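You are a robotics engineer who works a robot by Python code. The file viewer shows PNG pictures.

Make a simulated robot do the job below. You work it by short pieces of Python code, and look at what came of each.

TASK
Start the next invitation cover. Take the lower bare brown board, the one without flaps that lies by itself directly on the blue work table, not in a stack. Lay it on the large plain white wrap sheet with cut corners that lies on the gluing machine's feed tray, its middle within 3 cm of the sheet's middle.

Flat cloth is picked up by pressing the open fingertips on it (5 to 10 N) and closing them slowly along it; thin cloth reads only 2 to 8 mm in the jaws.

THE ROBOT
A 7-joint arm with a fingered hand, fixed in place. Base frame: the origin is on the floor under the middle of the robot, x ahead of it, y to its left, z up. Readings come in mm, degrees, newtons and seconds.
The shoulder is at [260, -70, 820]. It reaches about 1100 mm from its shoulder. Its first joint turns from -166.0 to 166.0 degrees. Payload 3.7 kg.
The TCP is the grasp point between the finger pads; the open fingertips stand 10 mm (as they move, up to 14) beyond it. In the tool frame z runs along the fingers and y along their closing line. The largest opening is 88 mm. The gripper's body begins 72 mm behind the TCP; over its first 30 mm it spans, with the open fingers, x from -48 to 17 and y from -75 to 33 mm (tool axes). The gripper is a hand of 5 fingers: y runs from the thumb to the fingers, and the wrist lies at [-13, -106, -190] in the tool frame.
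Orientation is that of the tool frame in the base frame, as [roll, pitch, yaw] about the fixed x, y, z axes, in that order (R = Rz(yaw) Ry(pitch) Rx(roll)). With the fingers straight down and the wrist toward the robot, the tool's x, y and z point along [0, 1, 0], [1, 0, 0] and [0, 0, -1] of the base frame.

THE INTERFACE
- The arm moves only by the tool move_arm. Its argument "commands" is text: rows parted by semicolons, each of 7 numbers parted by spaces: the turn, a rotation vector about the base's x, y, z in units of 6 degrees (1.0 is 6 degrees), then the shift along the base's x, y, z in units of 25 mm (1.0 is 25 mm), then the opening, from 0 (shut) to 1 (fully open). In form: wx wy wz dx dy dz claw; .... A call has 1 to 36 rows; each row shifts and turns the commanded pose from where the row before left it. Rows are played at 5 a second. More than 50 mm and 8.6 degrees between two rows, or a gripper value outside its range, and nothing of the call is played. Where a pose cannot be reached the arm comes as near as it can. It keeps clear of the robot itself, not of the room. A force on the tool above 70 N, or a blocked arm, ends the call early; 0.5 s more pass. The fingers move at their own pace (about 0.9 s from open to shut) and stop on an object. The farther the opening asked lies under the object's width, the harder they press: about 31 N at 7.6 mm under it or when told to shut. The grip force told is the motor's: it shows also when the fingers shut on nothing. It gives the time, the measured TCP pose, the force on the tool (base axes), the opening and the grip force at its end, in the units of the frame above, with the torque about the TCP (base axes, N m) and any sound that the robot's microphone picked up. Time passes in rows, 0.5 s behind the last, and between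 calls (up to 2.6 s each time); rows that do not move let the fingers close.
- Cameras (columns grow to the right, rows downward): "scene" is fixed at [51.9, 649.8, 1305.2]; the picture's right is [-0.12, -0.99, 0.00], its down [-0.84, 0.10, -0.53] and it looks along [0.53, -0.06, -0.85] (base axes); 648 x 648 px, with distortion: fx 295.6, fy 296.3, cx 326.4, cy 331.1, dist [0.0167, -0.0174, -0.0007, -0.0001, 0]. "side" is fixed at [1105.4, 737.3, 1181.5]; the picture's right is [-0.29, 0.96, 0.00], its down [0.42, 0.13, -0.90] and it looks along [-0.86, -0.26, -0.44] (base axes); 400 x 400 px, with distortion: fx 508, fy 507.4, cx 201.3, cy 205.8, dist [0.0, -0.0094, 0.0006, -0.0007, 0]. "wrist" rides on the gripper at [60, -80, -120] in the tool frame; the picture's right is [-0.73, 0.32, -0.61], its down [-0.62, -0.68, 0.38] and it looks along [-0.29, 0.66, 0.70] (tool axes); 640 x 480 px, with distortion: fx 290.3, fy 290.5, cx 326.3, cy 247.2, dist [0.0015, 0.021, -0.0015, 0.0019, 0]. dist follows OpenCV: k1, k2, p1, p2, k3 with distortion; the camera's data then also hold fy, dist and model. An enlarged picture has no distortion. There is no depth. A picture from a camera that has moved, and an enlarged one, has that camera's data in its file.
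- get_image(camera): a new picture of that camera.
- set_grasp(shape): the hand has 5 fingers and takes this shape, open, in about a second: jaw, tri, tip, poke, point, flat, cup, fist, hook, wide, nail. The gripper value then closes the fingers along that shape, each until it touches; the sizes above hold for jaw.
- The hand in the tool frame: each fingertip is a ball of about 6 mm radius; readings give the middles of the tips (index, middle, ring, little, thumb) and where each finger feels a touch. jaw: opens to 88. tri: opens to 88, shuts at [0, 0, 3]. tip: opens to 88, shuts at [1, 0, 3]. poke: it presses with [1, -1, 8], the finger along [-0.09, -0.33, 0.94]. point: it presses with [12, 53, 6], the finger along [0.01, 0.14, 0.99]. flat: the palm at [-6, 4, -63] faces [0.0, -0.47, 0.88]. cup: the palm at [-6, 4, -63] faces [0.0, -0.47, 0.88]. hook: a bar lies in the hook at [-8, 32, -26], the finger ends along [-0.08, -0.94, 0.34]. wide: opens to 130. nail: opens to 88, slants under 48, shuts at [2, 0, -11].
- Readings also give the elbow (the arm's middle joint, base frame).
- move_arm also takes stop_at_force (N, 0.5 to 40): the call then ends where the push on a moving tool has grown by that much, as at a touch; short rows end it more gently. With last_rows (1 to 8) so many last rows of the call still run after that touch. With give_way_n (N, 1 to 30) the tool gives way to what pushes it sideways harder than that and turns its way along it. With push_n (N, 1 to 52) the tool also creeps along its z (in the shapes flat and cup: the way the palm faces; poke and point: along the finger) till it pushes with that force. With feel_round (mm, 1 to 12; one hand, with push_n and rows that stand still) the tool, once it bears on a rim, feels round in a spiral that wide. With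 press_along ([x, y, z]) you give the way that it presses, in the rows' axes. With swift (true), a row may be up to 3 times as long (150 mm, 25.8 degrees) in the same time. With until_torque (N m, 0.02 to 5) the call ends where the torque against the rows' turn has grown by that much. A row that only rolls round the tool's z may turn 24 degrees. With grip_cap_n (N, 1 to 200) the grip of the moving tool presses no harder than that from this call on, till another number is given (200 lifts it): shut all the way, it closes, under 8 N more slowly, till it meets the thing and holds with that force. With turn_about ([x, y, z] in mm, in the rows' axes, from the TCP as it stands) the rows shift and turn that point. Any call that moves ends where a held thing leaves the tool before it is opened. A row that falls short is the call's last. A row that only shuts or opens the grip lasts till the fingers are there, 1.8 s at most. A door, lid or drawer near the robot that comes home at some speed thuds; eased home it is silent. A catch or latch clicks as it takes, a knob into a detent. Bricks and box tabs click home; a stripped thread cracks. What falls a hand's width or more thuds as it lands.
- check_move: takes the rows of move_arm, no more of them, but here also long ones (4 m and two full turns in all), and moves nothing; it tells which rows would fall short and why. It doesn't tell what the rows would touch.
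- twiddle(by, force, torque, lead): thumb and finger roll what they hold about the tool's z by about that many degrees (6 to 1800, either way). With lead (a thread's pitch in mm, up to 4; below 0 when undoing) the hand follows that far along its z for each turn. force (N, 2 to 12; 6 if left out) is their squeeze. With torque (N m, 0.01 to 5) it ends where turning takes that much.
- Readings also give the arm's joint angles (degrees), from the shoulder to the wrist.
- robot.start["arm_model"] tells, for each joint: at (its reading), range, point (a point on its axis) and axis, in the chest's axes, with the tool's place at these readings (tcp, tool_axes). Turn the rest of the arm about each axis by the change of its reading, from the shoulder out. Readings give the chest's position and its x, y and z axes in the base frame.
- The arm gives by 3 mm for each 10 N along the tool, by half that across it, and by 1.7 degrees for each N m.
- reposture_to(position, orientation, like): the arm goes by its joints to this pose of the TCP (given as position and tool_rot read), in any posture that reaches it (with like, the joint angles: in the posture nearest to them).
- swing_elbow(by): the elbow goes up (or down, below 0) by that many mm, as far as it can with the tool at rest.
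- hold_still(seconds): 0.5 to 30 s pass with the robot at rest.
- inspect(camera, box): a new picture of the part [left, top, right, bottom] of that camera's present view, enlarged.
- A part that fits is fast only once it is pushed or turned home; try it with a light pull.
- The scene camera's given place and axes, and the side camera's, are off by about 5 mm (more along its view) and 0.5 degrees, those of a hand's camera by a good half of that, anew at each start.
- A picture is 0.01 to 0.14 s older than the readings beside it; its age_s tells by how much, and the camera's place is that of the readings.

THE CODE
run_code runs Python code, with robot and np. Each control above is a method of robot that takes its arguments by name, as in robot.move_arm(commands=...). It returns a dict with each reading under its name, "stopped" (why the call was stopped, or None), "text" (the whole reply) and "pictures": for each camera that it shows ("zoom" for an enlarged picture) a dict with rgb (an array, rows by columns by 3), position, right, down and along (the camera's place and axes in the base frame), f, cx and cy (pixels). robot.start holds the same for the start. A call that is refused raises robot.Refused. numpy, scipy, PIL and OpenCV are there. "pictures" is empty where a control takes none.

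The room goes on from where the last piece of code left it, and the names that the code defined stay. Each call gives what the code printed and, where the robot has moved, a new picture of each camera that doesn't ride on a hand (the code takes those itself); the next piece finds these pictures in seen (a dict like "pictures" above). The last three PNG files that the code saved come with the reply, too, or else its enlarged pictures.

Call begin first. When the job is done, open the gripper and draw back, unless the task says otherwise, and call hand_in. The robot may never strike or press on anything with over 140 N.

Request:
begin()

```text
The code runs in /workdir/runs/start0.
time: 0.0
position: [393.2, 434.1, 949.8]
tool_rot: [180.0, 0.1, 89.9]
contact_force: [0.6, -0.5, 0.9]
ft_torque: [-0.02, 0.03, 0.01]
width: 87.7
grip_force: 0.0
shape: jaw
fingertips: [[5.6, 49.5, 2.4], [-8.9, 50.0, 3.3], [-23.9, 50.5, -0.5], [-36.2, 47.9, -17.3], [0.1, -50.1, 0.8]]
joint angles: [-87.3, 7.1, -0.4, 108.0, -40.2, 68.3, 103.4]
elbow: [266.3, 29.6, 1277.7]
chest position: [260.2, -0.3, 819.6]
chest axes: [[1.0, 0.0004, -0.0007], [-0.0004, 1.0, -0.0004], [0.0007, 0.0004, 1.0]]
at 0 s; pictures: scene, side
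```

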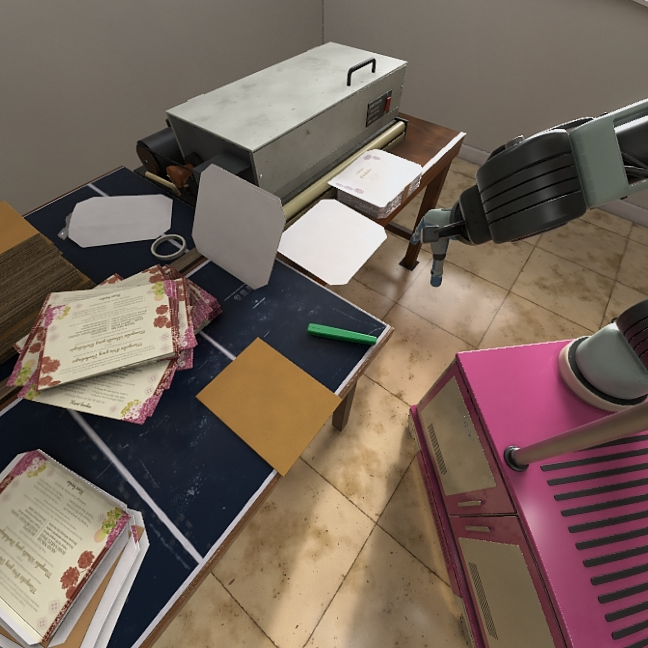

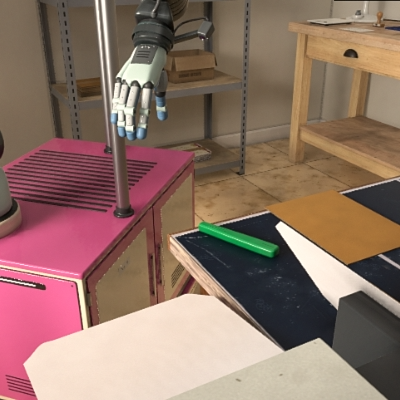

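```python
import numpy as np, cv2
from PIL import Image
print(robot.start.keys())
print(robot.start['text'])
print(robot.start['arm_model'])
for k,v in robot.start['pictures'].items():
    print(k,{a:b for a,b in v.items() if a!='rgb'})
def save(p,name,s=1):
    im=Image.fromarray(p['rgb'])
    if s!=1: im=im.resize((int(im.width*s),int(im.height*s)),Image.LANCZOS)
    im.save(name)
r=robot.inspect(camera='scene',box=[180,310,400,530]); z1=r['pictures']['zoom']; save(z1,'z1.png'); print({a:b for a,b in z1.items() if a!='rgb'}, z1['rgb'].shape)
r=robot.inspect(camera='scene',box=[220,120,440,340]); z2=r['pictures']['zoom']; save(z2,'z2.png')
r=robot.get_image(camera='wrist'); w0=r['pictures']['wrist']; save(w0,'w0.png'); print({a:b for a,b in w0.items() if a!='rgb'})
```

```text
dict_keys(['stopped', 'text', 'time', 'position', 'tool_rot', 'contact_force', 'ft_torque', 'width', 'grip_force', 'shape', 'fingertips', 'joint angles', 'elbow', 'chest position', 'chest axes', 'pictures', 'arm_model'])
time: 0.0
position: [393.2, 434.1, 949.8]
tool_rot: [180.0, 0.1, 89.9]
contact_force: [0.6, -0.5, 0.9]
ft_torque: [-0.02, 0.03, 0.01]
width: 87.7
grip_force: 0.0
shape: jaw
fingertips: [[5.6, 49.5, 2.4], [-8.9, 50.0, 3.3], [-23.9, 50.5, -0.5], [-36.2, 47.9, -17.3], [0.1, -50.1, 0.8]]
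joint angles: [-87.3, 7.1, -0.4, 108.0, -40.2, 68.3, 103.4]
elbow: [266.3, 29.6, 1277.7]
chest position: [260.2, -0.3, 819.6]
chest axes: [[1.0, 0.0004, -0.0007], [-0.0004, 1.0, -0.0004], [0.0007, 0.0004, 1.0]]
{'at': [-87.26, 7.11, -0.41, 108.01, -40.23, 68.32, 103.38], 'range': [[-164.0, 164.0], [-84.0, 118.0], [-147.0, 147.0], [2.0, 147.0], [-164.0, 164.0], [-115.0, 115.0], [-172.0, 172.0]], 'point': [[-0.5, -70.3, -159.5], [-0.6, -70.3, 0.5], [0.1, -53.1, 139.4], [4.1, 28.6, 458.2], [11.7, 166.0, 440.0], [25.9, 420.3, 320.7], [68.0, 420.3, 264.8]], 'axis': [[0.0007, 0.0004, -1.0], [-0.9989, 0.0478, -0.0007], [0.0052, 0.1232, 0.9924], [-0.9985, 0.0549, -0.0016], [0.0504, 0.9043, -0.424], [-0.7764, -0.2315, -0.5861], [0.6024, 0.0006, -0.7982]], 'slides': [False, False, False, False, False, False, False], 'tcp': [131.9, 433.0, 131.0], 'tool_axes': [[-0.0005, 1.0, 0.0005], [1.0, 0.0005, 0.0007], [0.0007, 0.0005, -1.0]]}
scene {'position': array([  51.9,  649.8, 1305.2]), 'right': array([-0.1204, -0.9927,  0.    ]), 'down': array([-0.8421,  0.1021, -0.5296]), 'along': array([ 0.5258, -0.0638, -0.8482]), 'f': 295.6, 'cx': 326.4, 'cy': 331.1, 'fy': 296.3, 'dist': array([ 0.0167, -0.0174, -0.0007, -0.0001,  0.    ]), 'model': 'radial', 'age_s': 0.033}
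wrist {'position': array([ 313.3,  494. , 1071. ]), 'right': array([ 0.324 , -0.7257,  0.6068]), 'down': array([-0.6811, -0.6241, -0.3826]), 'along': array([ 0.6565, -0.2894, -0.6966]), 'f': 290.3, 'cx': 326.3, 'cy': 247.2, 'fy': 290.5, 'dist': array([ 0.0015,  0.021 , -0.0015,  0.0019,  0.    ]), 'model': 'radial', 'age_s': 0.022}
side {'position': array([1105.4,  737.3, 1181.5]), 'right': array([-0.2931,  0.9561,  0.    ]), 'down': array([ 0.4204,  0.1289, -0.8981]), 'along': array([-0.8587, -0.2632, -0.4397]), 'f': 508.0, 'cx': 201.3, 'cy': 205.8, 'fy': 507.4, 'dist': array([ 0.    , -0.0094,  0.0006, -0.0007,  0.    ]), 'model': 'radial', 'age_s': 0.028}
{'position': array([  51.9,  649.8, 1305.2]), 'right': array([-0.1204, -0.9927,  0.    ]), 'down': array([-0.8421,  0.1021, -0.5296]), 'along': array([ 0.5258, -0.0638, -0.8482]), 'f': 872.5, 'cx': 431.0, 'cy': 62.5, 'age_s': 0.033} (648, 648, 3)
{'position': array([ 313.3,  494. , 1071. ]), 'right': array([ 0.324 , -0.7257,  0.6068]), 'down': array([-0.6811, -0.6241, -0.3826]), 'along': array([ 0.6565, -0.2894, -0.6966]), 'f': 290.3, 'cx': 326.3, 'cy': 247.2, 'fy': 290.5, 'dist': array([ 0.0015,  0.021 , -0.0015,  0.0019,  0.    ]), 'model': 'radial', 'age_s': 0.022}
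at 0 s; pictures: z1.png, z2.png, w0.png
```

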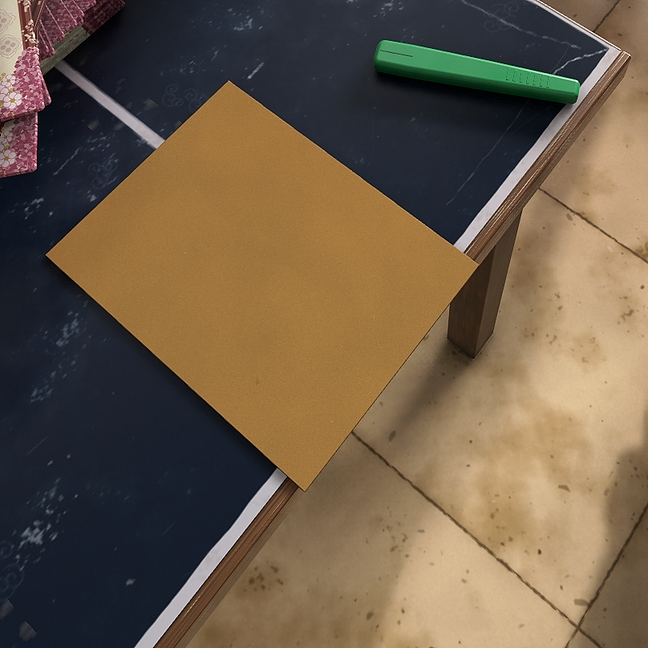

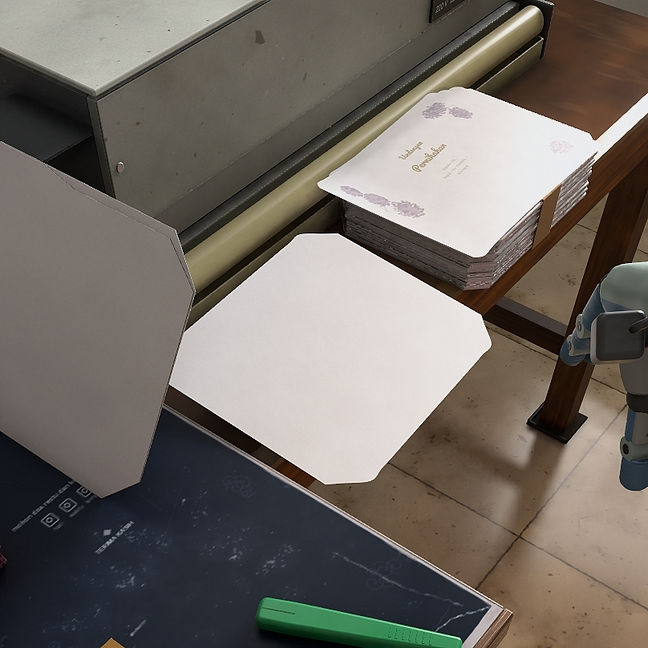

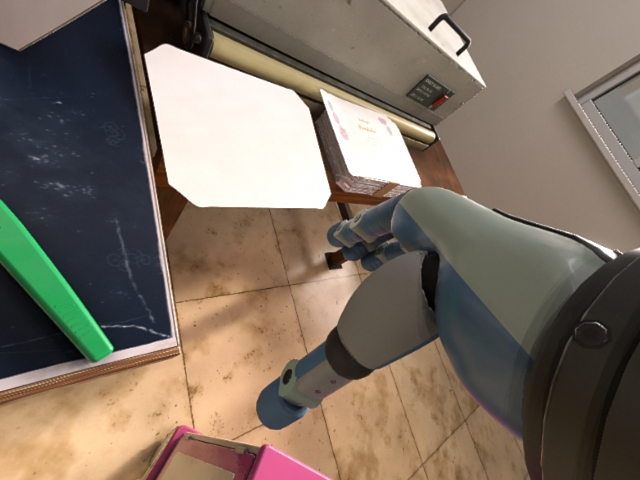

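```python
r=robot.inspect(camera='side',box=[250,150,400,300]); s1=r['pictures']['zoom']; save(s1,'s1.png')
r=robot.inspect(camera='side',box=[0,180,300,400]); s2=r['pictures']['zoom']; save(s2,'s2.png'); print(s1['rgb'].shape,s2['rgb'].shape)
r=robot.inspect(camera='scene',box=[0,130,260,390]); z3=r['pictures']['zoom']; save(z3,'z3.png')
def ray(p,u,v):
    if 'dist' in p:
        K=np.array([[p['f'],0,p['cx']],[0,p['fy'],p['cy']],[0,0,1]])
        x,y=cv2.undistortPoints(np.array([[[u,v]]],float),K,np.array(p['dist']))[0,0]
    else:
        x,y=(u-p['cx'])/p['f'],(v-p['cy'])/p['f']
    d=x*p['right']+y*p['down']+p['along']
    return np.array(p['position'],float),d/np.linalg.norm(d)
def onz(p,u,v,z):
    o,d=ray(p,u,v); return o+d*(z-o[2])/d[2]
def tri(*obs):
    A=np.zeros((3,3));b=np.zeros(3);rs=[ray(*o) for o in obs]
    for o,d in rs:
        M=np.eye(3)-np.outer(d,d);A+=M;b+=M@o
    x=np.linalg.solve(A,b)
    return x.round(1),[round(float(np.linalg.norm(np.cross(x-o,d))),1) for o,d in rs]
def proj(p,X):
    X=np.array(X,float)-p['position']; c=np.array([X@p['right'],X@p['down'],X@p['along']])
    if 'dist' in p:
        K=np.array([[p['f'],0,p['cx']],[0,p['fy'],p['cy']],[0,0,1]])
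        return cv2.projectPoints(c[None],np.zeros(3),np.zeros(3),K,np.array(p['dist']))[0][0,0]
    return np.array([p['cx']+p['f']*c[0]/c[2],p['cy']+p['f']*c[1]/c[2]])
```

```text
(400, 400, 3) (400, 400, 3)
at 0 s; pictures: s1.png, s2.png, z3.png
```

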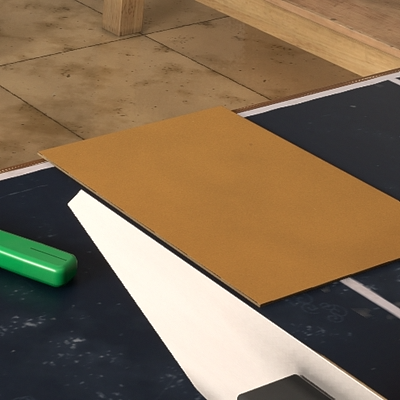

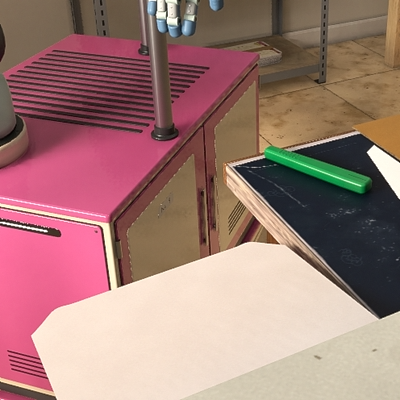

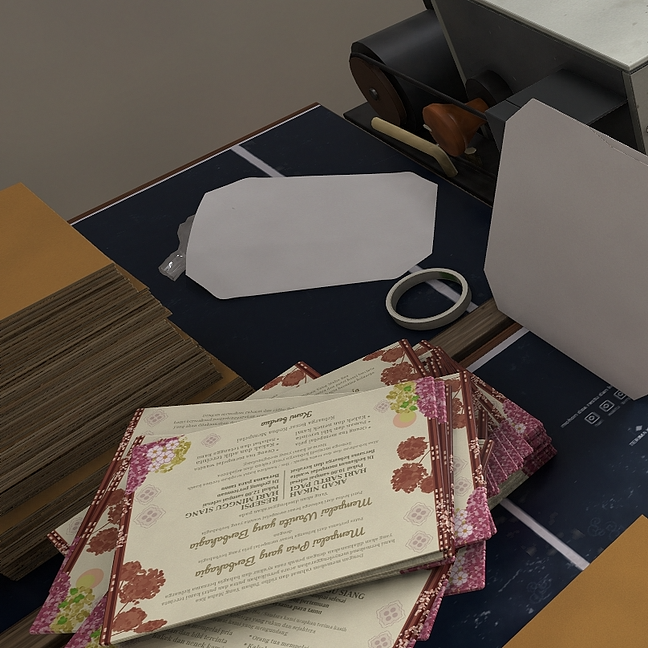

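```python
print('A',tri((z1,478.5,264.5),(s1,37,152)))
print('B',tri((z1,304,491),(s1,224,106)))
print('C',tri((z1,229,81),(s1,259,304)))
print('table corner',tri((z1,630,54),(s2,224,163),(w0,180,348)))
print('sheet',tri((z2,491,346),(s2,53,310),(w0,325,208)))
print('sheet',tri((z2,481,316),(s2,31,336),(w0,331,193)))
print('sheet',tri((z2,375,480),(s2,245,242),(w0,198,207)))
print('sheet',tri((z2,326,485),(s2,281,244),(w0,168,183)))
print('sheet',tri((z2,340,235),(w0,308,108)))
print('sheet',tri((z2,299,235),(w0,291,89)))
for z in (750,760,770):
  print(z,[onz(z1,u,v,z).round(0) for u,v in [(478.5,264.5),(304,491),(46,256),(229,81),(630,54),(160,648)]])
```

```text
A (array([236.6, 596.2, 752.1]), [0.0, 0.0])
B (array([116.5, 717.2, 752.6]), [2.1, 2.1])
C (array([397. , 758.1, 751.7]), [0.0, 0.0])
table corner (array([386.1, 456.2, 748.8]), [1.4, 0.6, 1.9])
sheet (array([688.7, 397. , 741.9]), [6.0, 0.6, 5.6])
sheet (array([727.1, 400.1, 745.3]), [4.5, 0.6, 4.0])
sheet (array([533. , 537. , 742.1]), [1.8, 1.4, 0.7])
sheet (array([530.3, 578.2, 746. ]), [2.9, 2.7, 0.3])
sheet (array([844.6, 525.3, 763. ]), [2.6, 2.6])
sheet (array([840.1, 568. , 768.5]), [1.7, 1.7])
750 [array([237., 596., 750.]), array([117., 715., 750.]), array([277., 878., 750.]), array([398., 758., 750.]), array([385., 458., 750.]), array([ 51., 794., 750.])]
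760 [array([234., 597., 760.]), array([116., 714., 760.]), array([273., 874., 760.]), array([392., 756., 760.]), array([379., 461., 760.]), array([ 51., 792., 760.])]
770 [array([231., 598., 770.]), array([115., 713., 770.]), array([269., 870., 770.]), array([386., 755., 770.]), array([373., 465., 770.]), array([ 51., 789., 770.])]
at 0 s; pictures: none, as the robot has not moved
```

```python
P0=robot.start['pictures']; sc=P0['scene']; sd=P0['side']
print('pole base',tri((sc,515,458),(sd,123,212)))
print('cab corner',tri((sc,457,353),(sd,82,278)))
print('green',tri((z1,378,55),(s2,368,183)),tri((z1,578,90),(s2,267,151)))
print('lean sheet',tri((z2,101,497),(s1,68,205)),tri((z2,139,482),(s1,81,191)))
for uv in [(648,415),(580,437)]:
    o,d=ray(sc,*uv); print([ (o+d*t).round(0) for t in (400,500,600,700,800)])
from scipy.spatial.transform import Rotation as Rot
from scipy.optimize import least_squares
AM=robot.start['arm_model']; CH=np.array(robot.start['chest position']); CA=np.array(robot.start['chest axes']).T
q0=np.array(AM['at']); RNG=np.array(AM['range'])
def fk(q):
    R=np.eye(3);t=np.zeros(3);pts=[]
    for i in range(7):
        p=np.array(AM['point'][i]);a=np.array(AM['axis'][i]);a=a/np.linalg.norm(a)
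        pts.append(CH+CA@(R@p+t))
        Ri=Rot.from_rotvec(a*np.radians(q[i]-q0[i])).as_matrix()
        t=R@(p-Ri@p)+t;R=R@Ri
    return CH+CA@(R@np.array(AM['tcp'])+t), CA@R@np.array(AM['tool_axes']).T, np.array(pts)
print(fk(q0))
def ik(p,R,qi,w=0.02):
    def f(q):
        pp,RR,_=fk(q)
        return np.r_[pp-p,Rot.from_matrix(RR@R.T).as_rotvec()*300,w*(q-qi)]
    s=least_squares(f,np.clip(qi,RNG[:,0]+1,RNG[:,1]-1),bounds=(RNG[:,0],RNG[:,1]))
    return s.x,np.linalg.norm(s.fun[:6])
def Rside(head,pitch=0,thumb_up=True):
    h=np.radians(head);p=np.radians(pitch)
    z=np.array([np.cos(h)*np.cos(p),np.sin(h)*np.cos(p),-np.sin(p)])
    up=np.array([np.cos(h)*np.sin(p),np.sin(h)*np.sin(p),np.cos(p)])
    y=-up if thumb_up else up
    return np.c_[np.cross(y,z),y,z]
rng=np.random.default_rng(0)
for p,h,pi in [((170,640,750),45,0),((170,640,750),45,20),((630,500,770),45,0),((630,500,770),45,25)]:
    print(p,h,pi)
    for k in range(8):
        qi=q0 if k==0 else rng.uniform(RNG[:,0],RNG[:,1])*0.6
        q,e=ik(np.array(p),Rside(h,pi),qi)
        if e<1: print('  ',q.round(0),fk(q)[2][3].round(0),fk(q)[2][5].round(0))
```

```text
pole base (array([108.8, 235. , 625. ]), [2.0, 2.0])
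cab corner (array([372.2, 265.2, 612.1]), [1.0, 1.0])
green (array([400.7, 646.9, 760.7]), [0.1, 0.1]) (array([354.7, 505.7, 758.4]), [0.0, 0.0])
lean sheet (array([461.3, 699.7, 841.3]), [48.2, 48.2]) (array([463.9, 689.4, 848.1]), [31.3, 31.3])
[array([  92.,  353., 1041.]), array([102., 278., 974.]), array([112., 204., 908.]), array([123., 130., 842.]), array([133.,  55., 776.])]
[array([  87.,  392., 1001.]), array([ 96., 328., 925.]), array([105., 264., 849.]), array([114., 199., 773.]), array([123., 135., 697.])]
(array([392.0185 , 432.80516, 950.33447]), array([[-8.99650000e-04,  1.00000029e+00, -2.00000000e-07],
       [ 1.00000000e+00,  9.00280000e-04,  1.00280000e-04],
       [ 1.00350000e-04, -2.00000000e-07, -1.00000069e+00]]), array([[ 259.61647,  -70.664  ,  660.12847],
       [ 259.62847,  -70.60004,  820.12854],
       [ 260.41882,  -53.3442 ,  959.02117],
       [ 264.6093 ,   28.48492, 1277.78569],
       [ 272.1416 ,  165.88068, 1259.52541],
       [ 286.15637,  420.13864, 1140.11375],
       [ 328.21724,  420.13312, 1084.18428]]))
(170, 640, 750) 45 0
   [-106.   41.    7.  100.   98.  -52.  129.] [ 159.  249. 1147.] [ 27. 515. 856.]
   [ 42. -47. 142. 100. -52.  29. -66.] [   7.  191. 1115.] [ 27. 515. 856.]
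   [ 31. -56. 124. 100. -18.  21. -92.] [ -62.  166. 1065.] [ 27. 515. 856.]
   [-98.  42.  19. 100.  92. -58. 130.] [ 198.  265. 1141.] [ 27. 515. 856.]
   [ 42. -47. 142. 100. -52.  29. -66.] [   7.  191. 1115.] [ 27. 515. 856.]
   [-90.  45.  31. 100. -93.  65. -50.] [ 240.  282. 1127.] [ 27. 515. 856.]
   [ 31. -56. 123. 100. -16.  21. -93.] [ -64.  165. 1062.] [ 27. 515. 856.]
(170, 640, 750) 45 20
   [  28.  -84.   84.   95. -104.  -63.   13.] [-131.  182.  873.] [ 61. 548. 914.]
   [-152.   88. -100.   95. -100.  -67.   12.] [-131.  186.  844.] [ 61. 548. 914.]
   [-73.  51.  55.  95.  98. -69. 113.] [ 338.  299. 1097.] [ 61. 548. 914.]
   [ 104.  -48. -131.   95.  -78.   65.  -67.] [ 317.  289. 1114.] [ 61. 549. 914.]
(630, 500, 770) 45 0
   [-73.  28. -12. 122.  27. -23. 170.] [ 345.  173. 1211.] [487. 375. 876.]
   [-13.  51.  68. 122.  52. -57. 112.] [ 614.   50. 1102.] [487. 375. 876.]
   [ -16.   46.   62.  122. -128.   52.  -63.] [ 584.   61. 1131.] [487. 375. 876.]
   [ 65. -55. 109. 122. 135.  32.  88.] [ 132.  299. 1078.] [487. 375. 876.]
   [-106.   41.  -55.  122.  -25.  -22. -123.] [ 205.  252. 1156.] [487. 375. 876.]
   [ 158.  -40. -127.  122.   52.  -46.  123.] [ 544.   78. 1162.] [487. 375. 876.]
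   [-29.  35.  42. 122.  50. -40. 131.] [ 501.   97. 1185.] [487. 375. 876.]
   [ -13.   50.   67.  122. -128.   56.  -67.] [ 609.   51. 1107.] [487. 375. 876.]
(630, 500, 770) 45 25
   [-86.  30. -33. 110.  27.  18. 172.] [ 299.  192. 1206.] [531. 419. 946.]
   [-14.  46.  67. 110.  98. -49.  78.] [ 586.   51. 1133.] [531. 419. 946.]
   [ -9.  58.  80. 110.  89. -63.  79.] [ 649.   36. 1058.] [531. 419. 946.]
   [ 76. -41. 120. 110.  64.  30. 143.] [ 215.  251. 1157.] [531. 419. 946.]
   [-19.  39.  57. 110. 104. -41.  76.] [ 545.   66. 1166.] [531. 419. 946.]
   [ -29.   33.   43.  110.  -66.   32. -110.] [ 492.   88. 1195.] [531. 419. 946.]
   [ 68. -55. 103. 110.  80.  47. 135.] [ 154.  305. 1078.] [531. 419. 946.]
at 0 s; pictures: none, as the robot has not moved
```

```python
last=dict(robot.start); claw=[1.0]
def curR(): return Rot.from_euler('xyz',last['tool_rot'],degrees=True).as_matrix()
def curP(): return np.array(last['position'],float)
def rep(r):
    global last
    last=r
    print('t',r['time'],'p',r['position'],'rot',r['tool_rot'],'F',r['contact_force'],'T',r['ft_torque'],'w',r['width'],'g',r['grip_force'],'stop',r['stopped']); print('   q',r['joint angles'],'elb',r['elbow'])
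    ex=[l for l in r['text'].split('\n') if not l.split(':')[0] in ('time','position','tool_rot','contact_force','ft_torque','width','grip_force','shape','fingertips','joint angles','elbow','chest position','chest axes')]
    if ex: print('   ',ex)
    return r
def rows(dp,rv=(0,0,0),c=None,step=25,astep=6,n=None):
    dp=np.array(dp,float);rv=np.array(rv,float)
    if c is None:c=claw[0]
    if n is None:n=int(max(1,np.ceil(np.linalg.norm(dp)/step),np.ceil(np.linalg.norm(rv)/astep)))
    return [' '.join('%.4f'%x for x in [*(rv/n/6),*(dp/n/25),c])]*n
def play(rs,**k):
    claw[0]=float(rs[-1].split()[-1])
    for i in range(0,len(rs),36):
        r=rep(robot.move_arm(commands='; '.join(rs[i:i+36]),**k))
        if r['stopped']: break
    return r
def rows_to(p,R=None,**k):
    rv=np.zeros(3) if R is None else np.degrees(Rot.from_matrix(R@curR().T).as_rotvec())
    return rows(np.array(p,float)-curP(),rv,**k)
def go(p,R=None,c=None,step=25,astep=6,**k):
    return play(rows_to(p,R,c=c,step=step,astep=astep),**k)
def wrist(name=None,s=1.5):
    p=robot.get_image(camera='wrist')['pictures']['wrist']
    if name: save(p,name,s)
    return p
def Rdown(yaw): # y_tool heading
    h=np.radians(yaw); y=np.array([np.cos(h),np.sin(h),0]); z=np.array([0,0,-1.]); return np.c_[np.cross(y,z),y,z]
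go([520,380,1000],Rdown(55))
w1=wrist('w1.png')
```

```text
t 3.1 p [518.0, 380.6, 1001.3] rot [180.0, -0.2, 144.8] F [0.6, 0.2, 0.0] T [0.01, -0.01, 0.0] w 87.7 g 0.2 stop None
   q [-76.2, -4.3, -15.4, 113.2, -7.9, 34.3, 10.7] elb [269.8, -64.8, 1290.0]
    ["joints allow a turn about the tool's z of: [170.0, -170.0]"]
at 3 s; pictures: scene, side, w1.png
```

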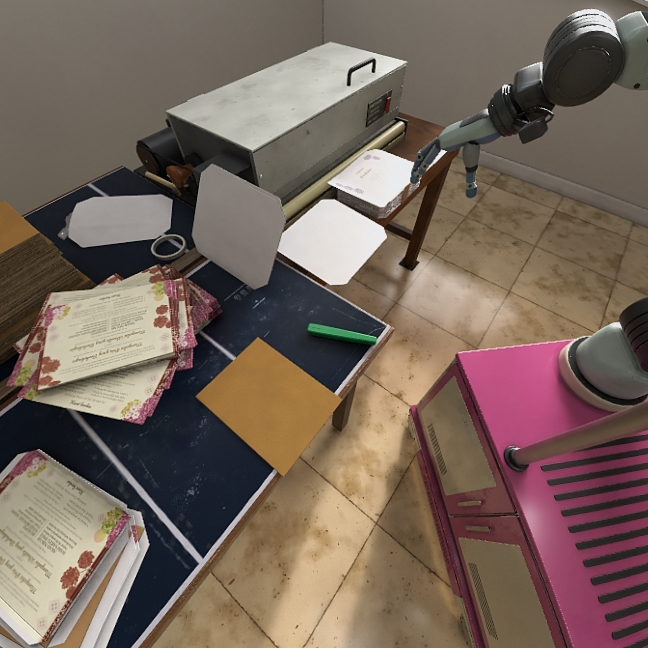

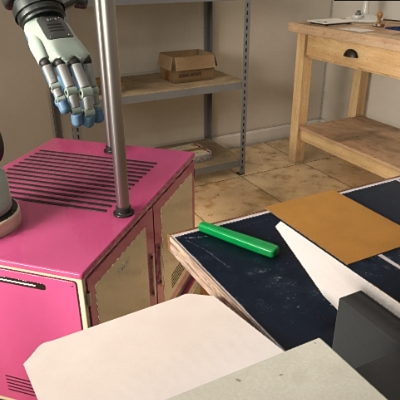

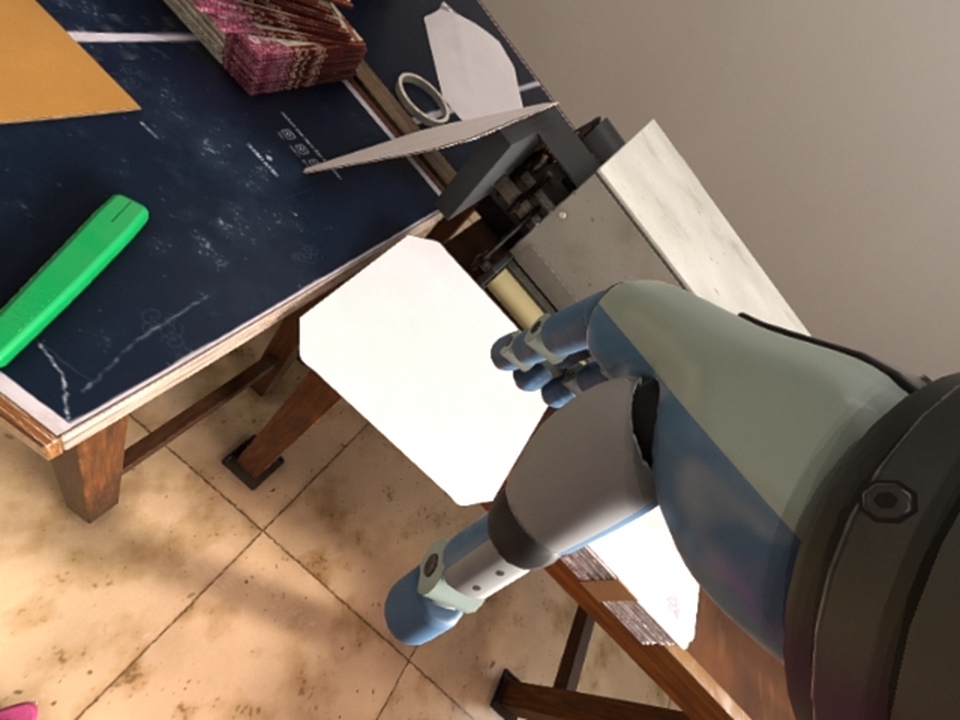

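```python
go([700,300,960],Rdown(80))
w2=wrist('w2.png')
r=robot.inspect(camera='scene',box=[270,185,395,310]); z4=r['pictures']['zoom']; save(z4,'z4.png')
```

```text
t 5.3 p [701.9, 298.4, 959.6] rot [179.7, -0.2, 170.2] F [0.1, 0.0, 0.5] T [0.01, 0.01, 0.0] w 87.7 g 0.0 stop None
   q [-61.6, 10.2, -34.8, 104.7, 46.3, 51.2, -76.8] elb [335.0, 20.3, 1271.6]
    ["joints allow a turn about the tool's z of: [220.0, -130.0]"]
at 5 s; pictures: scene, side, w2.png, z4.png
```

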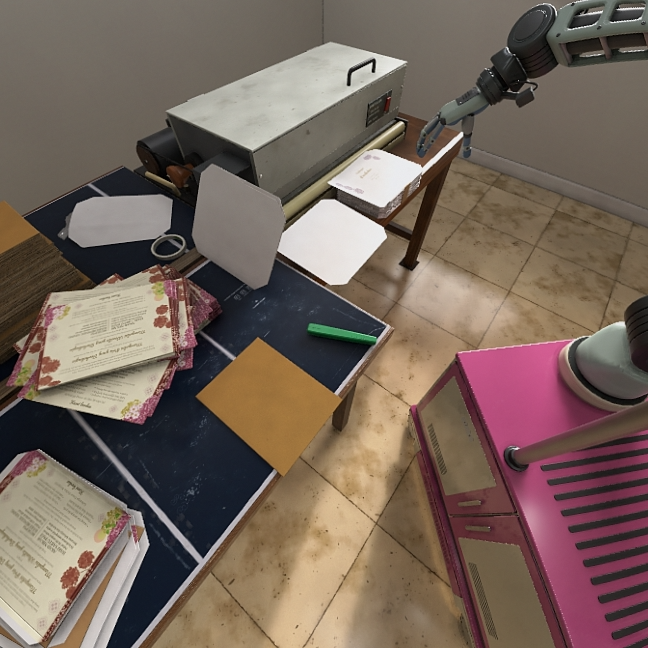

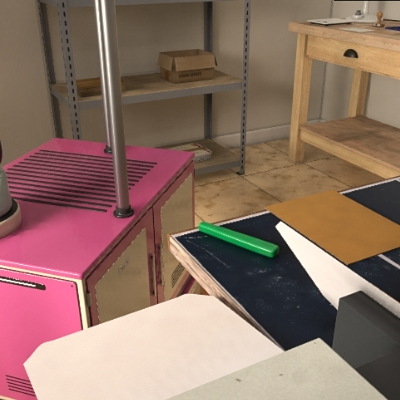

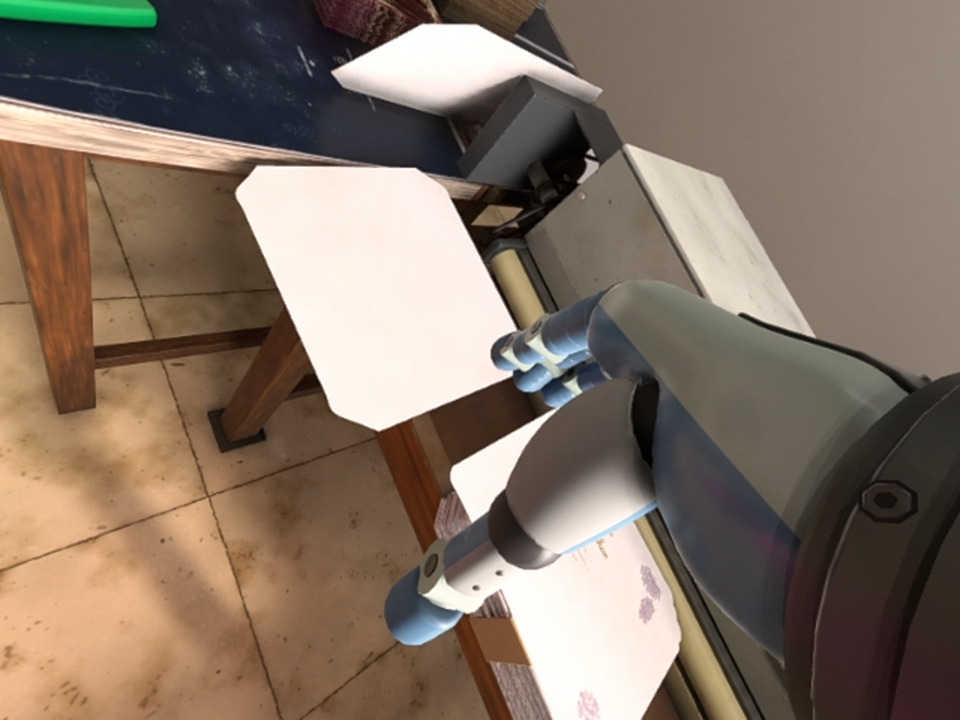

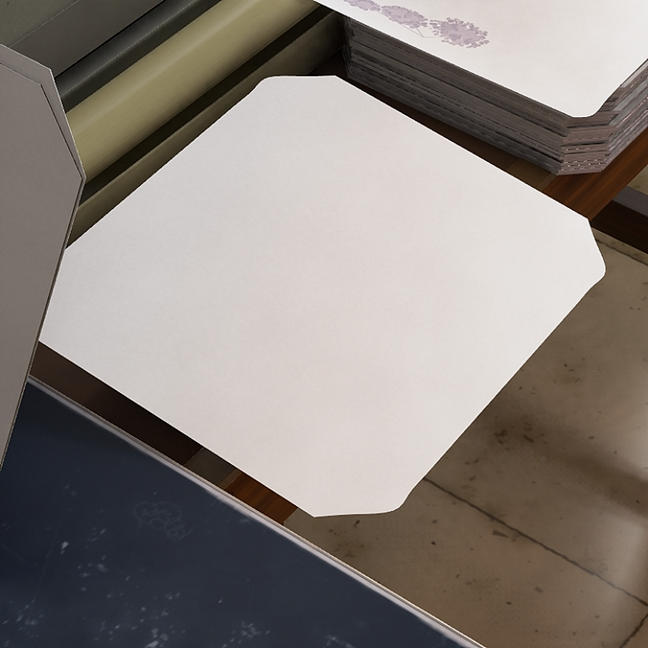

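```python
k=1/1.5
def W(p,u,v,s=1.5): return (p,(u+.5)/s-.5,(v+.5)/s-.5)
S={}
S['nr1']=tri((z4,605,274),(s2,53,310),(w0,325,208),W(w1,460,505),W(w2,333,412))
S['nr2']=tri((z4,588,219),(s2,31,336),(w0,331,193),W(w2,378,431))
S['nl1']=tri((z4,400,509),(s2,245,242),(w0,198,207),W(w1,300,358),W(w2,236,193))
S['nl2']=tri((z4,314,517),(s2,281,244),(w0,168,183),W(w1,300,318),W(w2,257,166))
S['fl1']=tri((w0,144,54),W(w1,408,236),W(w2,416,168))
S['fl2']=tri((w0,164,43),W(w1,439,241),W(w2,443,186))
S['fr1']=tri((z4,266,77),(w0,291,89))
S['fr2']=tri((z4,336,75),(w0,308,108))
for a,b in S.items(): print(a,b)
U=np.array([1,1,0])/2**.5; V=np.array([-1,1,0])/2**.5
for a,b in S.items(): print(a,round(b[0]@U),round(b[0]@V),b[0][2])
print('lean', tri((z2,101,497),W(w1,304,172),W(w2,332,72)), tri((z2,194,290),(s1,81,191)), tri((z2,178,232),(s1,68,205)))
print('tray edge', tri((z4,590,220),W(w2,376,432)))
print('tablecorner',tri((z1,630,54),(s2,224,163),(w0,180,348),W(w1,59,438)))
print('C',tri((z1,229,81),(s1,259,304),W(w1,141,109)))
save(w0,'w0.png',2)
```

```text
nr1 (array([688.5, 395.8, 740.9]), [6.8, 1.1, 5.2, 1.1, 2.0])
nr2 (array([727.9, 398.7, 744.3]), [4.7, 1.7, 3.3, 3.1])
nl1 (array([532.3, 536.9, 741.7]), [2.6, 1.5, 0.4, 1.1, 0.8])
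nl2 (array([530.1, 577.6, 745. ]), [3.8, 2.5, 0.8, 0.6, 2.1])
fl1 (array([646. , 703.9, 765.6]), [1.4, 1.1, 0.3])
fl2 (array([683.2, 705.2, 771.1]), [1.1, 1.5, 2.2])
fr1 (array([844.3, 568.6, 766.3]), [1.5, 1.5])
fr2 (array([856.7, 525.8, 756.5]), [2.1, 2.1])
nr1 767 -207 740.9
nr2 797 -233 744.3
nl1 756 3 741.7
nl2 783 34 745.0
fl1 955 41 765.6
fl2 982 16 771.1
fr1 999 -195 766.3
fr2 978 -234 756.5
lean (array([526. , 759.5, 755.5]), [6.8, 7.5, 7.2]) (array([581.3, 671.3, 906.5]), [1.1, 1.1]) (array([625.9, 675.4, 922.8]), [2.2, 2.2])
tray edge (array([730.1, 399. , 737.6]), [2.5, 2.5])
tablecorner (array([386.5, 456.1, 748.7]), [1.4, 0.9, 1.9, 0.8])
C (array([396. , 757.5, 750.5]), [1.6, 0.9, 2.1])
at 5 s; pictures: w0.png
```

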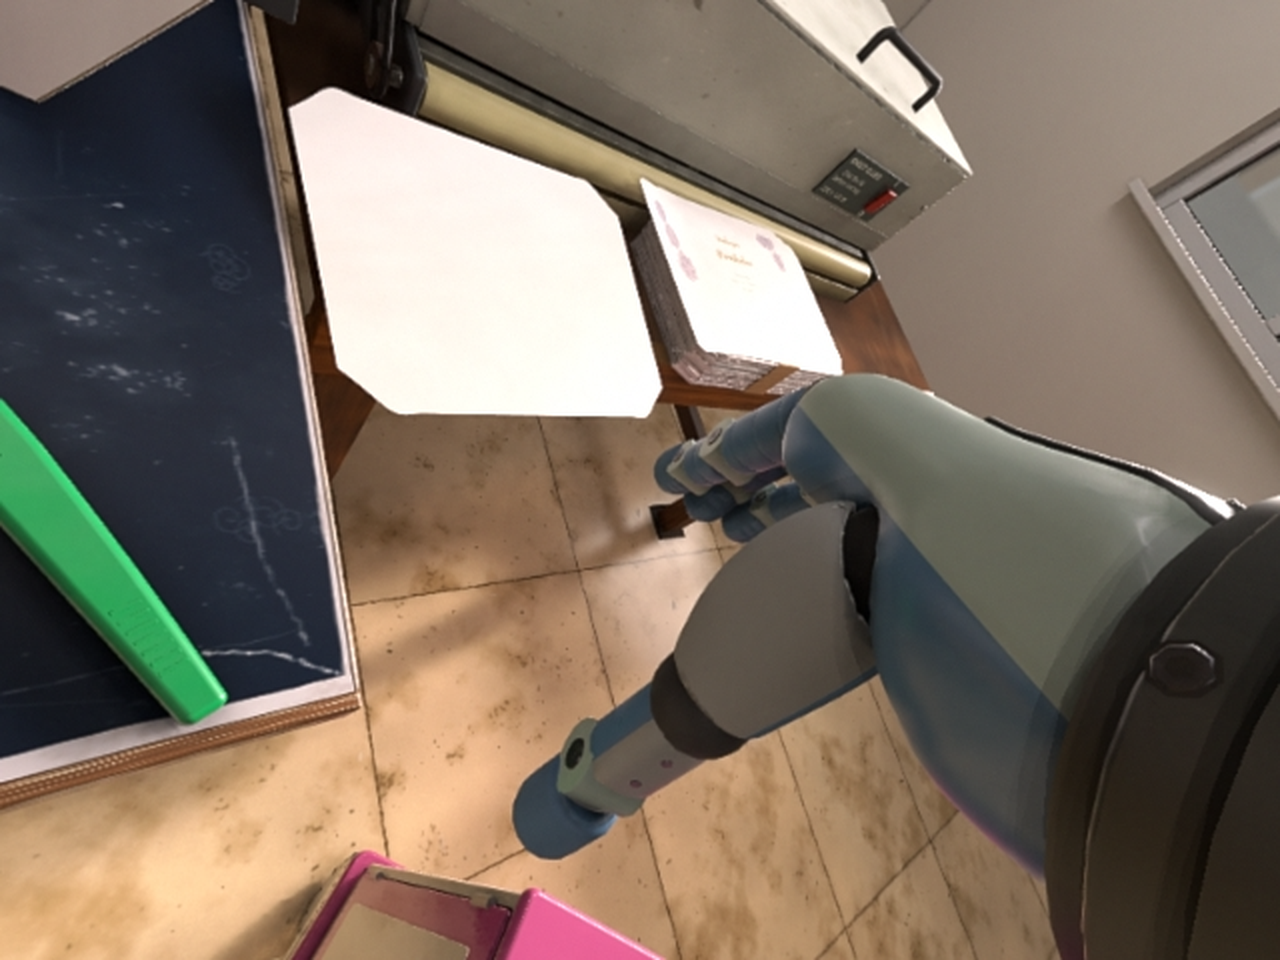

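```python
import time
def poleclear(q):
    pts=fk(np.array(q))[2][1:]
    best=1e9
    for a,b in zip(pts[:-1],pts[1:]):
        for t in np.linspace(0,1,30):
            p=a+(b-a)*t; best=min(best,np.hypot(p[0]-109,p[1]-235))
    return round(best)
go([420,470,960],Rdown(55)); print(poleclear(last['joint angles']))
go([262,730,860],Rdown(45)); print(poleclear(last['joint angles']))
w3=wrist('w3.png')
print(last['fingertips'])
```

```text
t 8.4 p [420.1, 471.0, 956.6] rot [-179.4, 0.1, 145.4] F [0.0, -0.1, 0.1] T [-0.03, -0.01, 0.01] w 87.7 g 0.0 stop None
   q [-91.4, 3.4, -15.7, 111.6, -21.5, 32.5, 35.5] elb [270.0, -0.4, 1286.5]
    ["joints allow a turn about the tool's z of: [170.0, -10.0]"]
214
t 11.5 p [258.2, 730.6, 862.5] rot [179.7, 0.2, 134.6] F [0.7, -0.7, -0.3] T [0.01, 0.03, -0.03] w 87.7 g 0.1 stop None
   q [-104.8, 38.5, -15.8, 73.3, -25.0, 46.8, 63.5] elb [187.4, 246.5, 1157.8]
    ["joints allow a turn about the tool's z of: [0.0, -150.0]"]
80
[[5.6, 49.5, 2.4], [-8.9, 50.0, 3.3], [-23.9, 50.5, -0.5], [-36.2, 47.9, -17.3], [0.1, -50.1, 0.8]]
at 11 s; pictures: scene, side, w3.png
```

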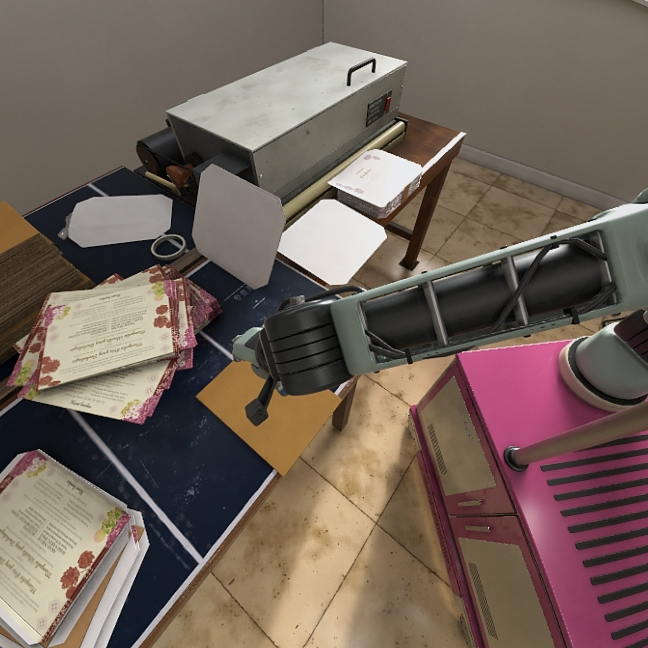

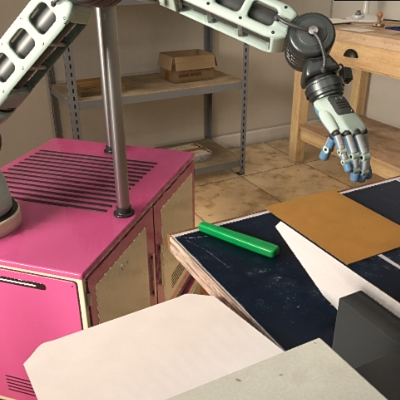

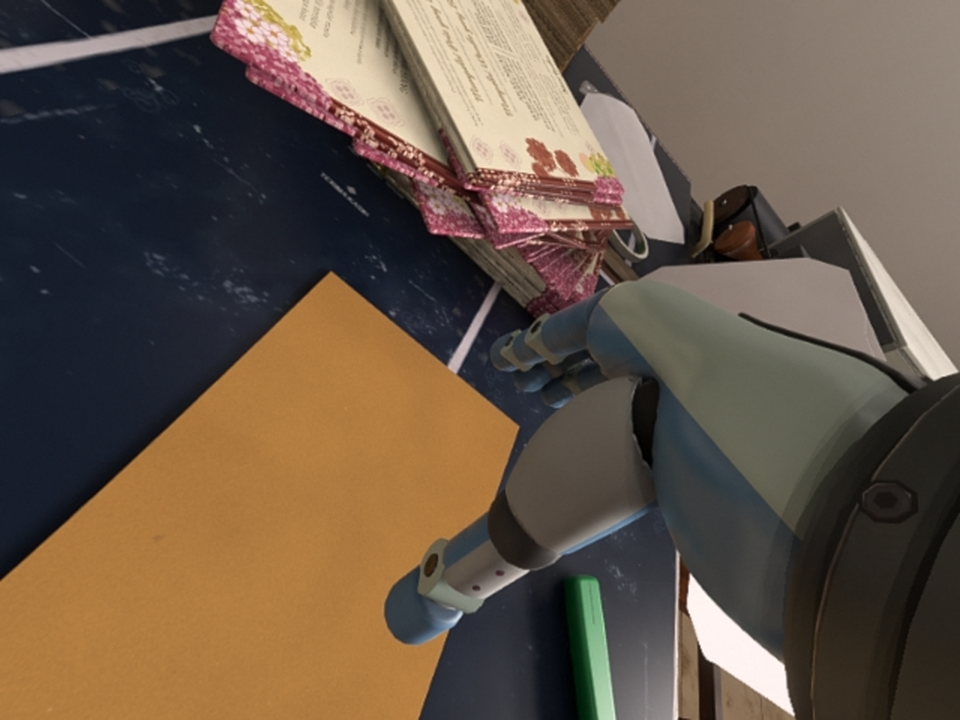

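```python
def ik_el(p,R,qi,ex):
    def f(q):
        pp,RR,pts=fk(q)
        return np.r_[pp-p,Rot.from_matrix(RR@R.T).as_rotvec()*300,0.3*(pts[3][0]-ex)]
    s=least_squares(f,np.clip(qi,RNG[:,0]+1,RNG[:,1]-1),bounds=(RNG[:,0],RNG[:,1]))
    return s.x,np.linalg.norm(s.fun[:6])
qc=np.array(last['joint angles'])
for ex in (250,300,350):
    q,e=ik_el(curP(),curR(),qc,ex); print(ex,q.round(0),round(e,1),fk(q)[2][3].round(0),poleclear(q))
    for yaw,p in ((90,(240,700,760)),(135,(215,685,760))):
        q,e=ik_el(np.array(p),Rdown(yaw),q,ex); print('    ',q.round(0),round(e,1),fk(q)[2][3].round(0),poleclear(q))
o,d=ray(sd,103,0); print([(o+d*t).round(0) for t in (1100,1120,1140)])
r=robot.inspect(camera='side',box=[40,0,200,120]); save(r['pictures']['zoom'],'s3.png',2)
```

```text
250 [-91.  38.   8.  73. -44.  52.  74.] 0.0 [ 250.  250. 1161.] 141
     [-92.  37.  -2.  91.   3.  15.  -2.] 0.0 [ 250.  241. 1169.] 141
     [-93.  40.  -9.  86.  54.  41. -86.] 0.0 [ 250.  259. 1152.] 142
300 [-80.  40.  28.  73. -58.  59.  80.] 0.0 [ 300.  258. 1151.] 188
     [-81.  37.  14.  91. -29.  17.  25.] 0.0 [ 300.  242. 1166.] 189
     [-82.  40.   7.  86.  40.  36. -78.] 0.0 [ 300.  256. 1153.] 187
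350 [-70.  45.  46.  73. -71.  67.  85.] 0.0 [ 350.  271. 1128.] 227
     [-70.  40.  30.  91. -53.  22.  42.] 0.0 [ 350.  245. 1154.] 231
     [-72.  41.  23.  86.  23.  32. -66.] 0.0 [ 350.  255. 1144.] 228
[array([ 130.,  235., 1106.]), array([ 112.,  226., 1105.]), array([  94.,  217., 1103.])]
at 11 s; pictures: s3.png
```

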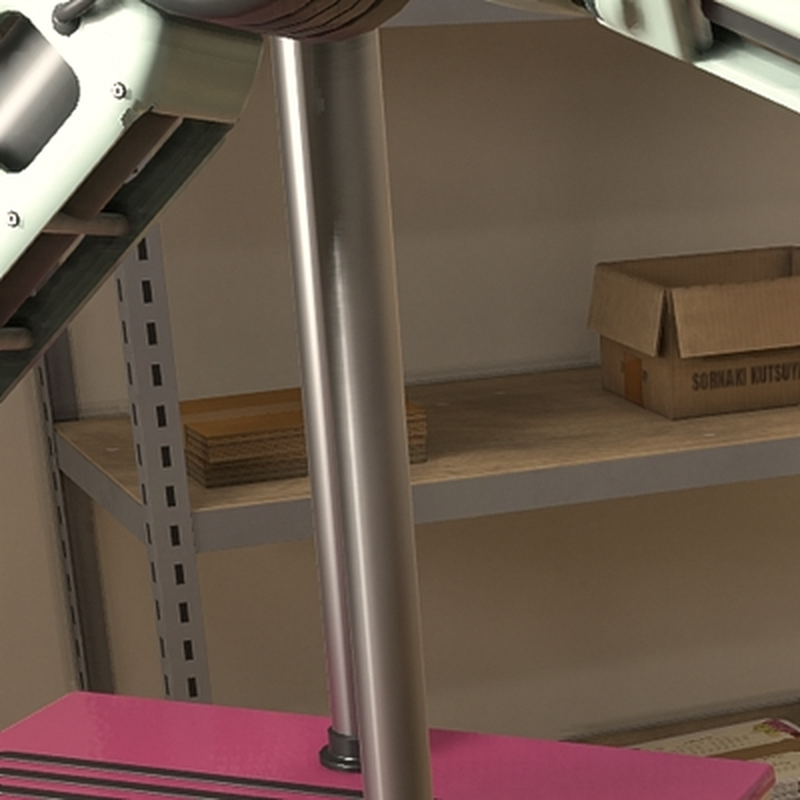

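```python
q,e=ik_el(np.array([257,735,865.]),Rdown(45),qc,320); print(q.round(1))
def eul(R): return [float(x) for x in Rot.from_matrix(R).as_euler('xyz',degrees=True)]
r=rep(robot.reposture_to(position=[257,735,865],orientation=eul(Rdown(45)),like=[float(x) for x in q])); print(poleclear(last['joint angles']))
```

```text
[-75.7  42.6  35.4  71.9 -62.7  61.9  81.3]
t 14.2 p [257.3, 735.0, 865.5] rot [-179.9, 0.1, 134.9] F [-0.5, -0.1, -0.2] T [0.01, 0.01, -0.02] w 87.7 g 0.0 stop None
   q [-76.9, 41.8, 33.1, 72.2, -60.9, 61.0, 80.8] elb [314.7, 262.3, 1142.2]
199
at 14 s; pictures: scene, side
```

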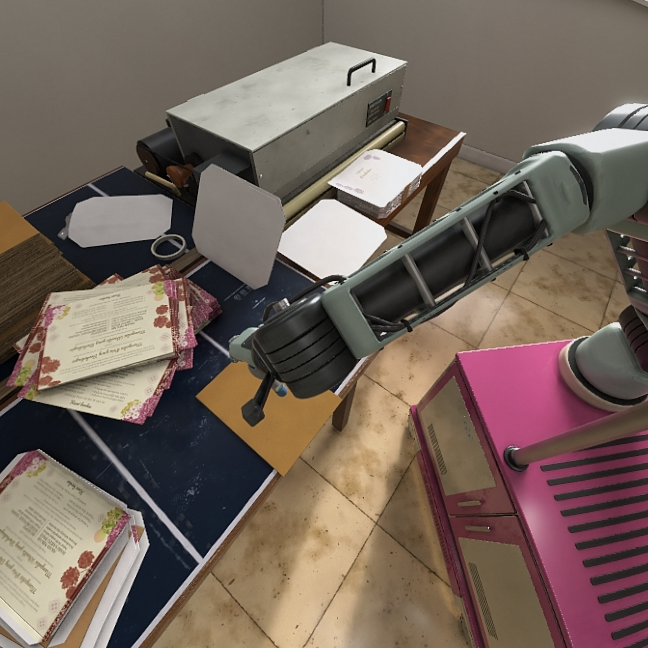

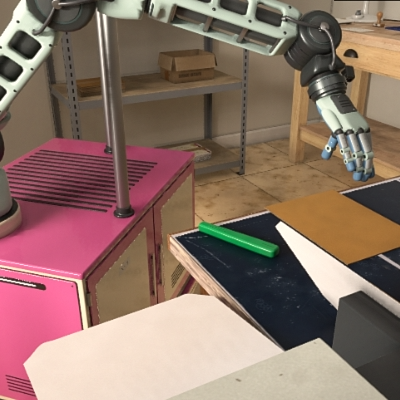

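```python
def Rpress(yaw): return Rdown(yaw)@Rot.from_euler('x',-1.2,degrees=True).as_matrix()
go([257,737,785],Rpress(45),step=15); print(poleclear(last['joint angles']))
r=play(rows([0,0,-35],step=1.5),stop_at_force=3); print(r['text'])
w4=wrist('w4.png')
```

```text
t 15.8 p [256.6, 737.7, 784.1] rot [178.7, -0.4, 135.1] F [0.1, 0.5, 0.1] T [0.01, 0.0, -0.01] w 87.7 g 0.0 stop None
   q [-78.8, 44.8, 28.8, 77.7, -66.3, 54.0, 89.5] elb [311.6, 282.8, 1124.1]
    ["joints allow a turn about the tool's z of: [80.0, -160.0]"]
193
t 20.2 p [255.8, 735.7, 760.9] rot [178.8, -0.3, 135.0] F [0.4, -0.4, 0.6] T [-0.02, -0.03, -0.03] w 87.7 g 0.1 stop stopped in row 19: the force on the tool changed by as much as was asked; the commanded pose now lies on the row's line, as far along as the tool got
   q [-78.7, 46.0, 28.7, 79.0, -68.5, 52.8, 92.1] elb [309.1, 286.9, 1116.2]
    ['touch: [-, [-9.1, 52.8, 9.5], -, -, -]', "joints allow a turn about the tool's z of: [80.0, -160.0]", "stopped in row 19: the force on the tool changed by as much as was asked; the commanded pose now lies on the row's line, as far along as the tool got"]
time: 20.2
position: [255.8, 735.7, 760.9]
tool_rot: [178.8, -0.3, 135.0]
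contact_force: [0.4, -0.4, 0.6]
ft_torque: [-0.02, -0.03, -0.03]
width: 87.7
grip_force: 0.1
shape: jaw
fingertips: [[5.6, 49.5, 2.4], [-8.9, 50.0, 3.3], [-23.9, 50.5, -0.5], [-36.2, 47.9, -17.3], [0.1, -50.1, 0.8]]
touch: [-, [-9.1, 52.8, 9.5], -, -, -]
joint angles: [-78.7, 46.0, 28.7, 79.0, -68.5, 52.8, 92.1]
elbow: [309.1, 286.9, 1116.2]
joints allow a turn about the tool's z of: [80.0, -160.0]
chest position: [260.2, 0.2, 819.6]
chest axes: [[1.0, 0.0, -0.0007], [0.0, 1.0, -0.0011], [0.0007, 0.0011, 1.0]]
stopped in row 19: the force on the tool changed by as much as was asked; the commanded pose now lies on the row's line, as far along as the tool got
at 20 s; pictures: scene, side, w4.png
```

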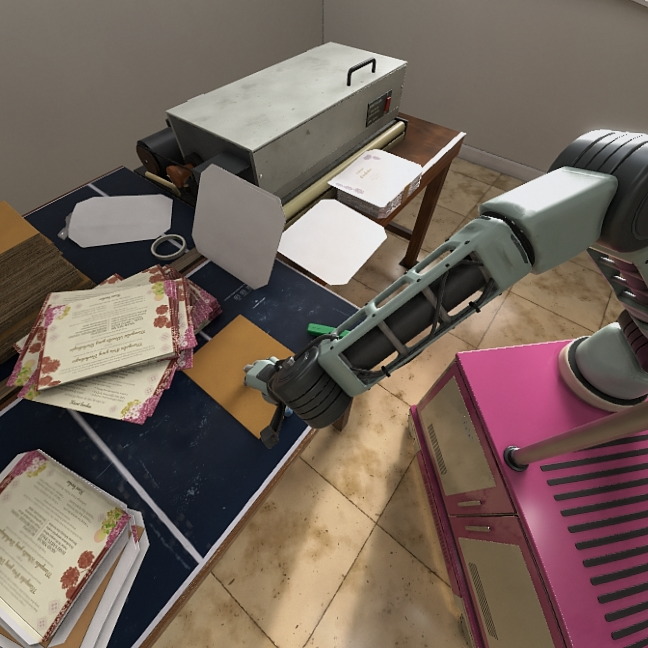

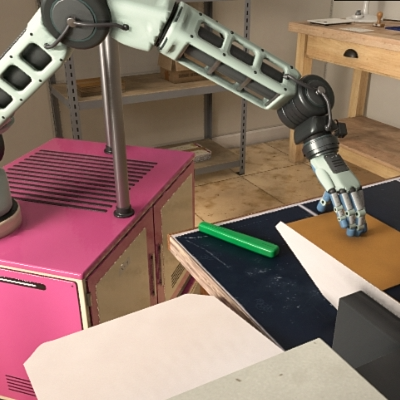

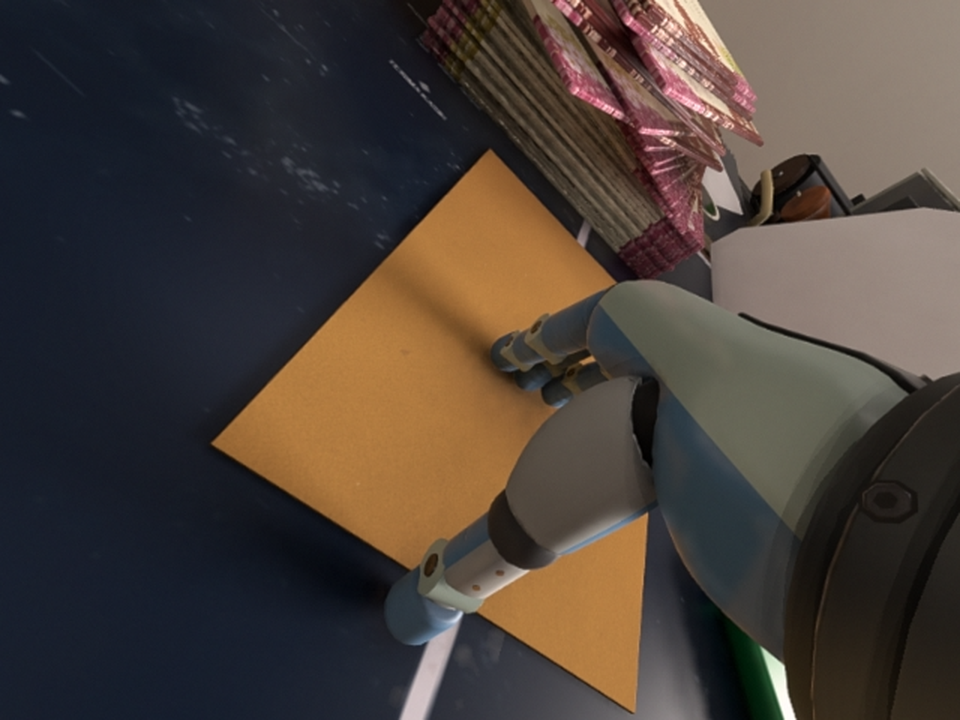

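```python
for nm,uv in dict(D=(490,149),B=(211,444),A=(635,713)).items():
    X=onz(*W(w4,*uv),752); print(nm,X.round(0),round(X@U),round(X@V))
for nm,uv in dict(D=(331,271),C=(519,428)).items():
    X=onz(*W(w3,*uv),752); print('before',nm,X.round(0),round(X@U),round(X@V))
play(rows([0,0,40],step=8))
w5=wrist('w5.png')
r=robot.inspect(camera='scene',box=[150,280,370,500]); z5=r['pictures']['zoom']; save(z5,'z5.png')
```

```text
D [343. 917. 752.] 890 406
B [180. 754. 752.] 661 406
A [301. 633. 752.] 661 235
before D [277. 878. 752.] 817 425
before C [397. 756. 752.] 815 253
t 21.5 p [256.8, 737.4, 801.7] rot [178.9, -0.4, 135.1] F [0.6, 0.2, -0.5] T [-0.02, -0.01, -0.03] w 87.7 g 0.1 stop None
   q [-78.2, 44.1, 30.0, 76.7, -65.5, 55.4, 87.9] elb [311.3, 280.1, 1130.7]
    ["joints allow a turn about the tool's z of: [80.0, -160.0]"]
at 21 s; pictures: scene, side, w5.png, z5.png
```

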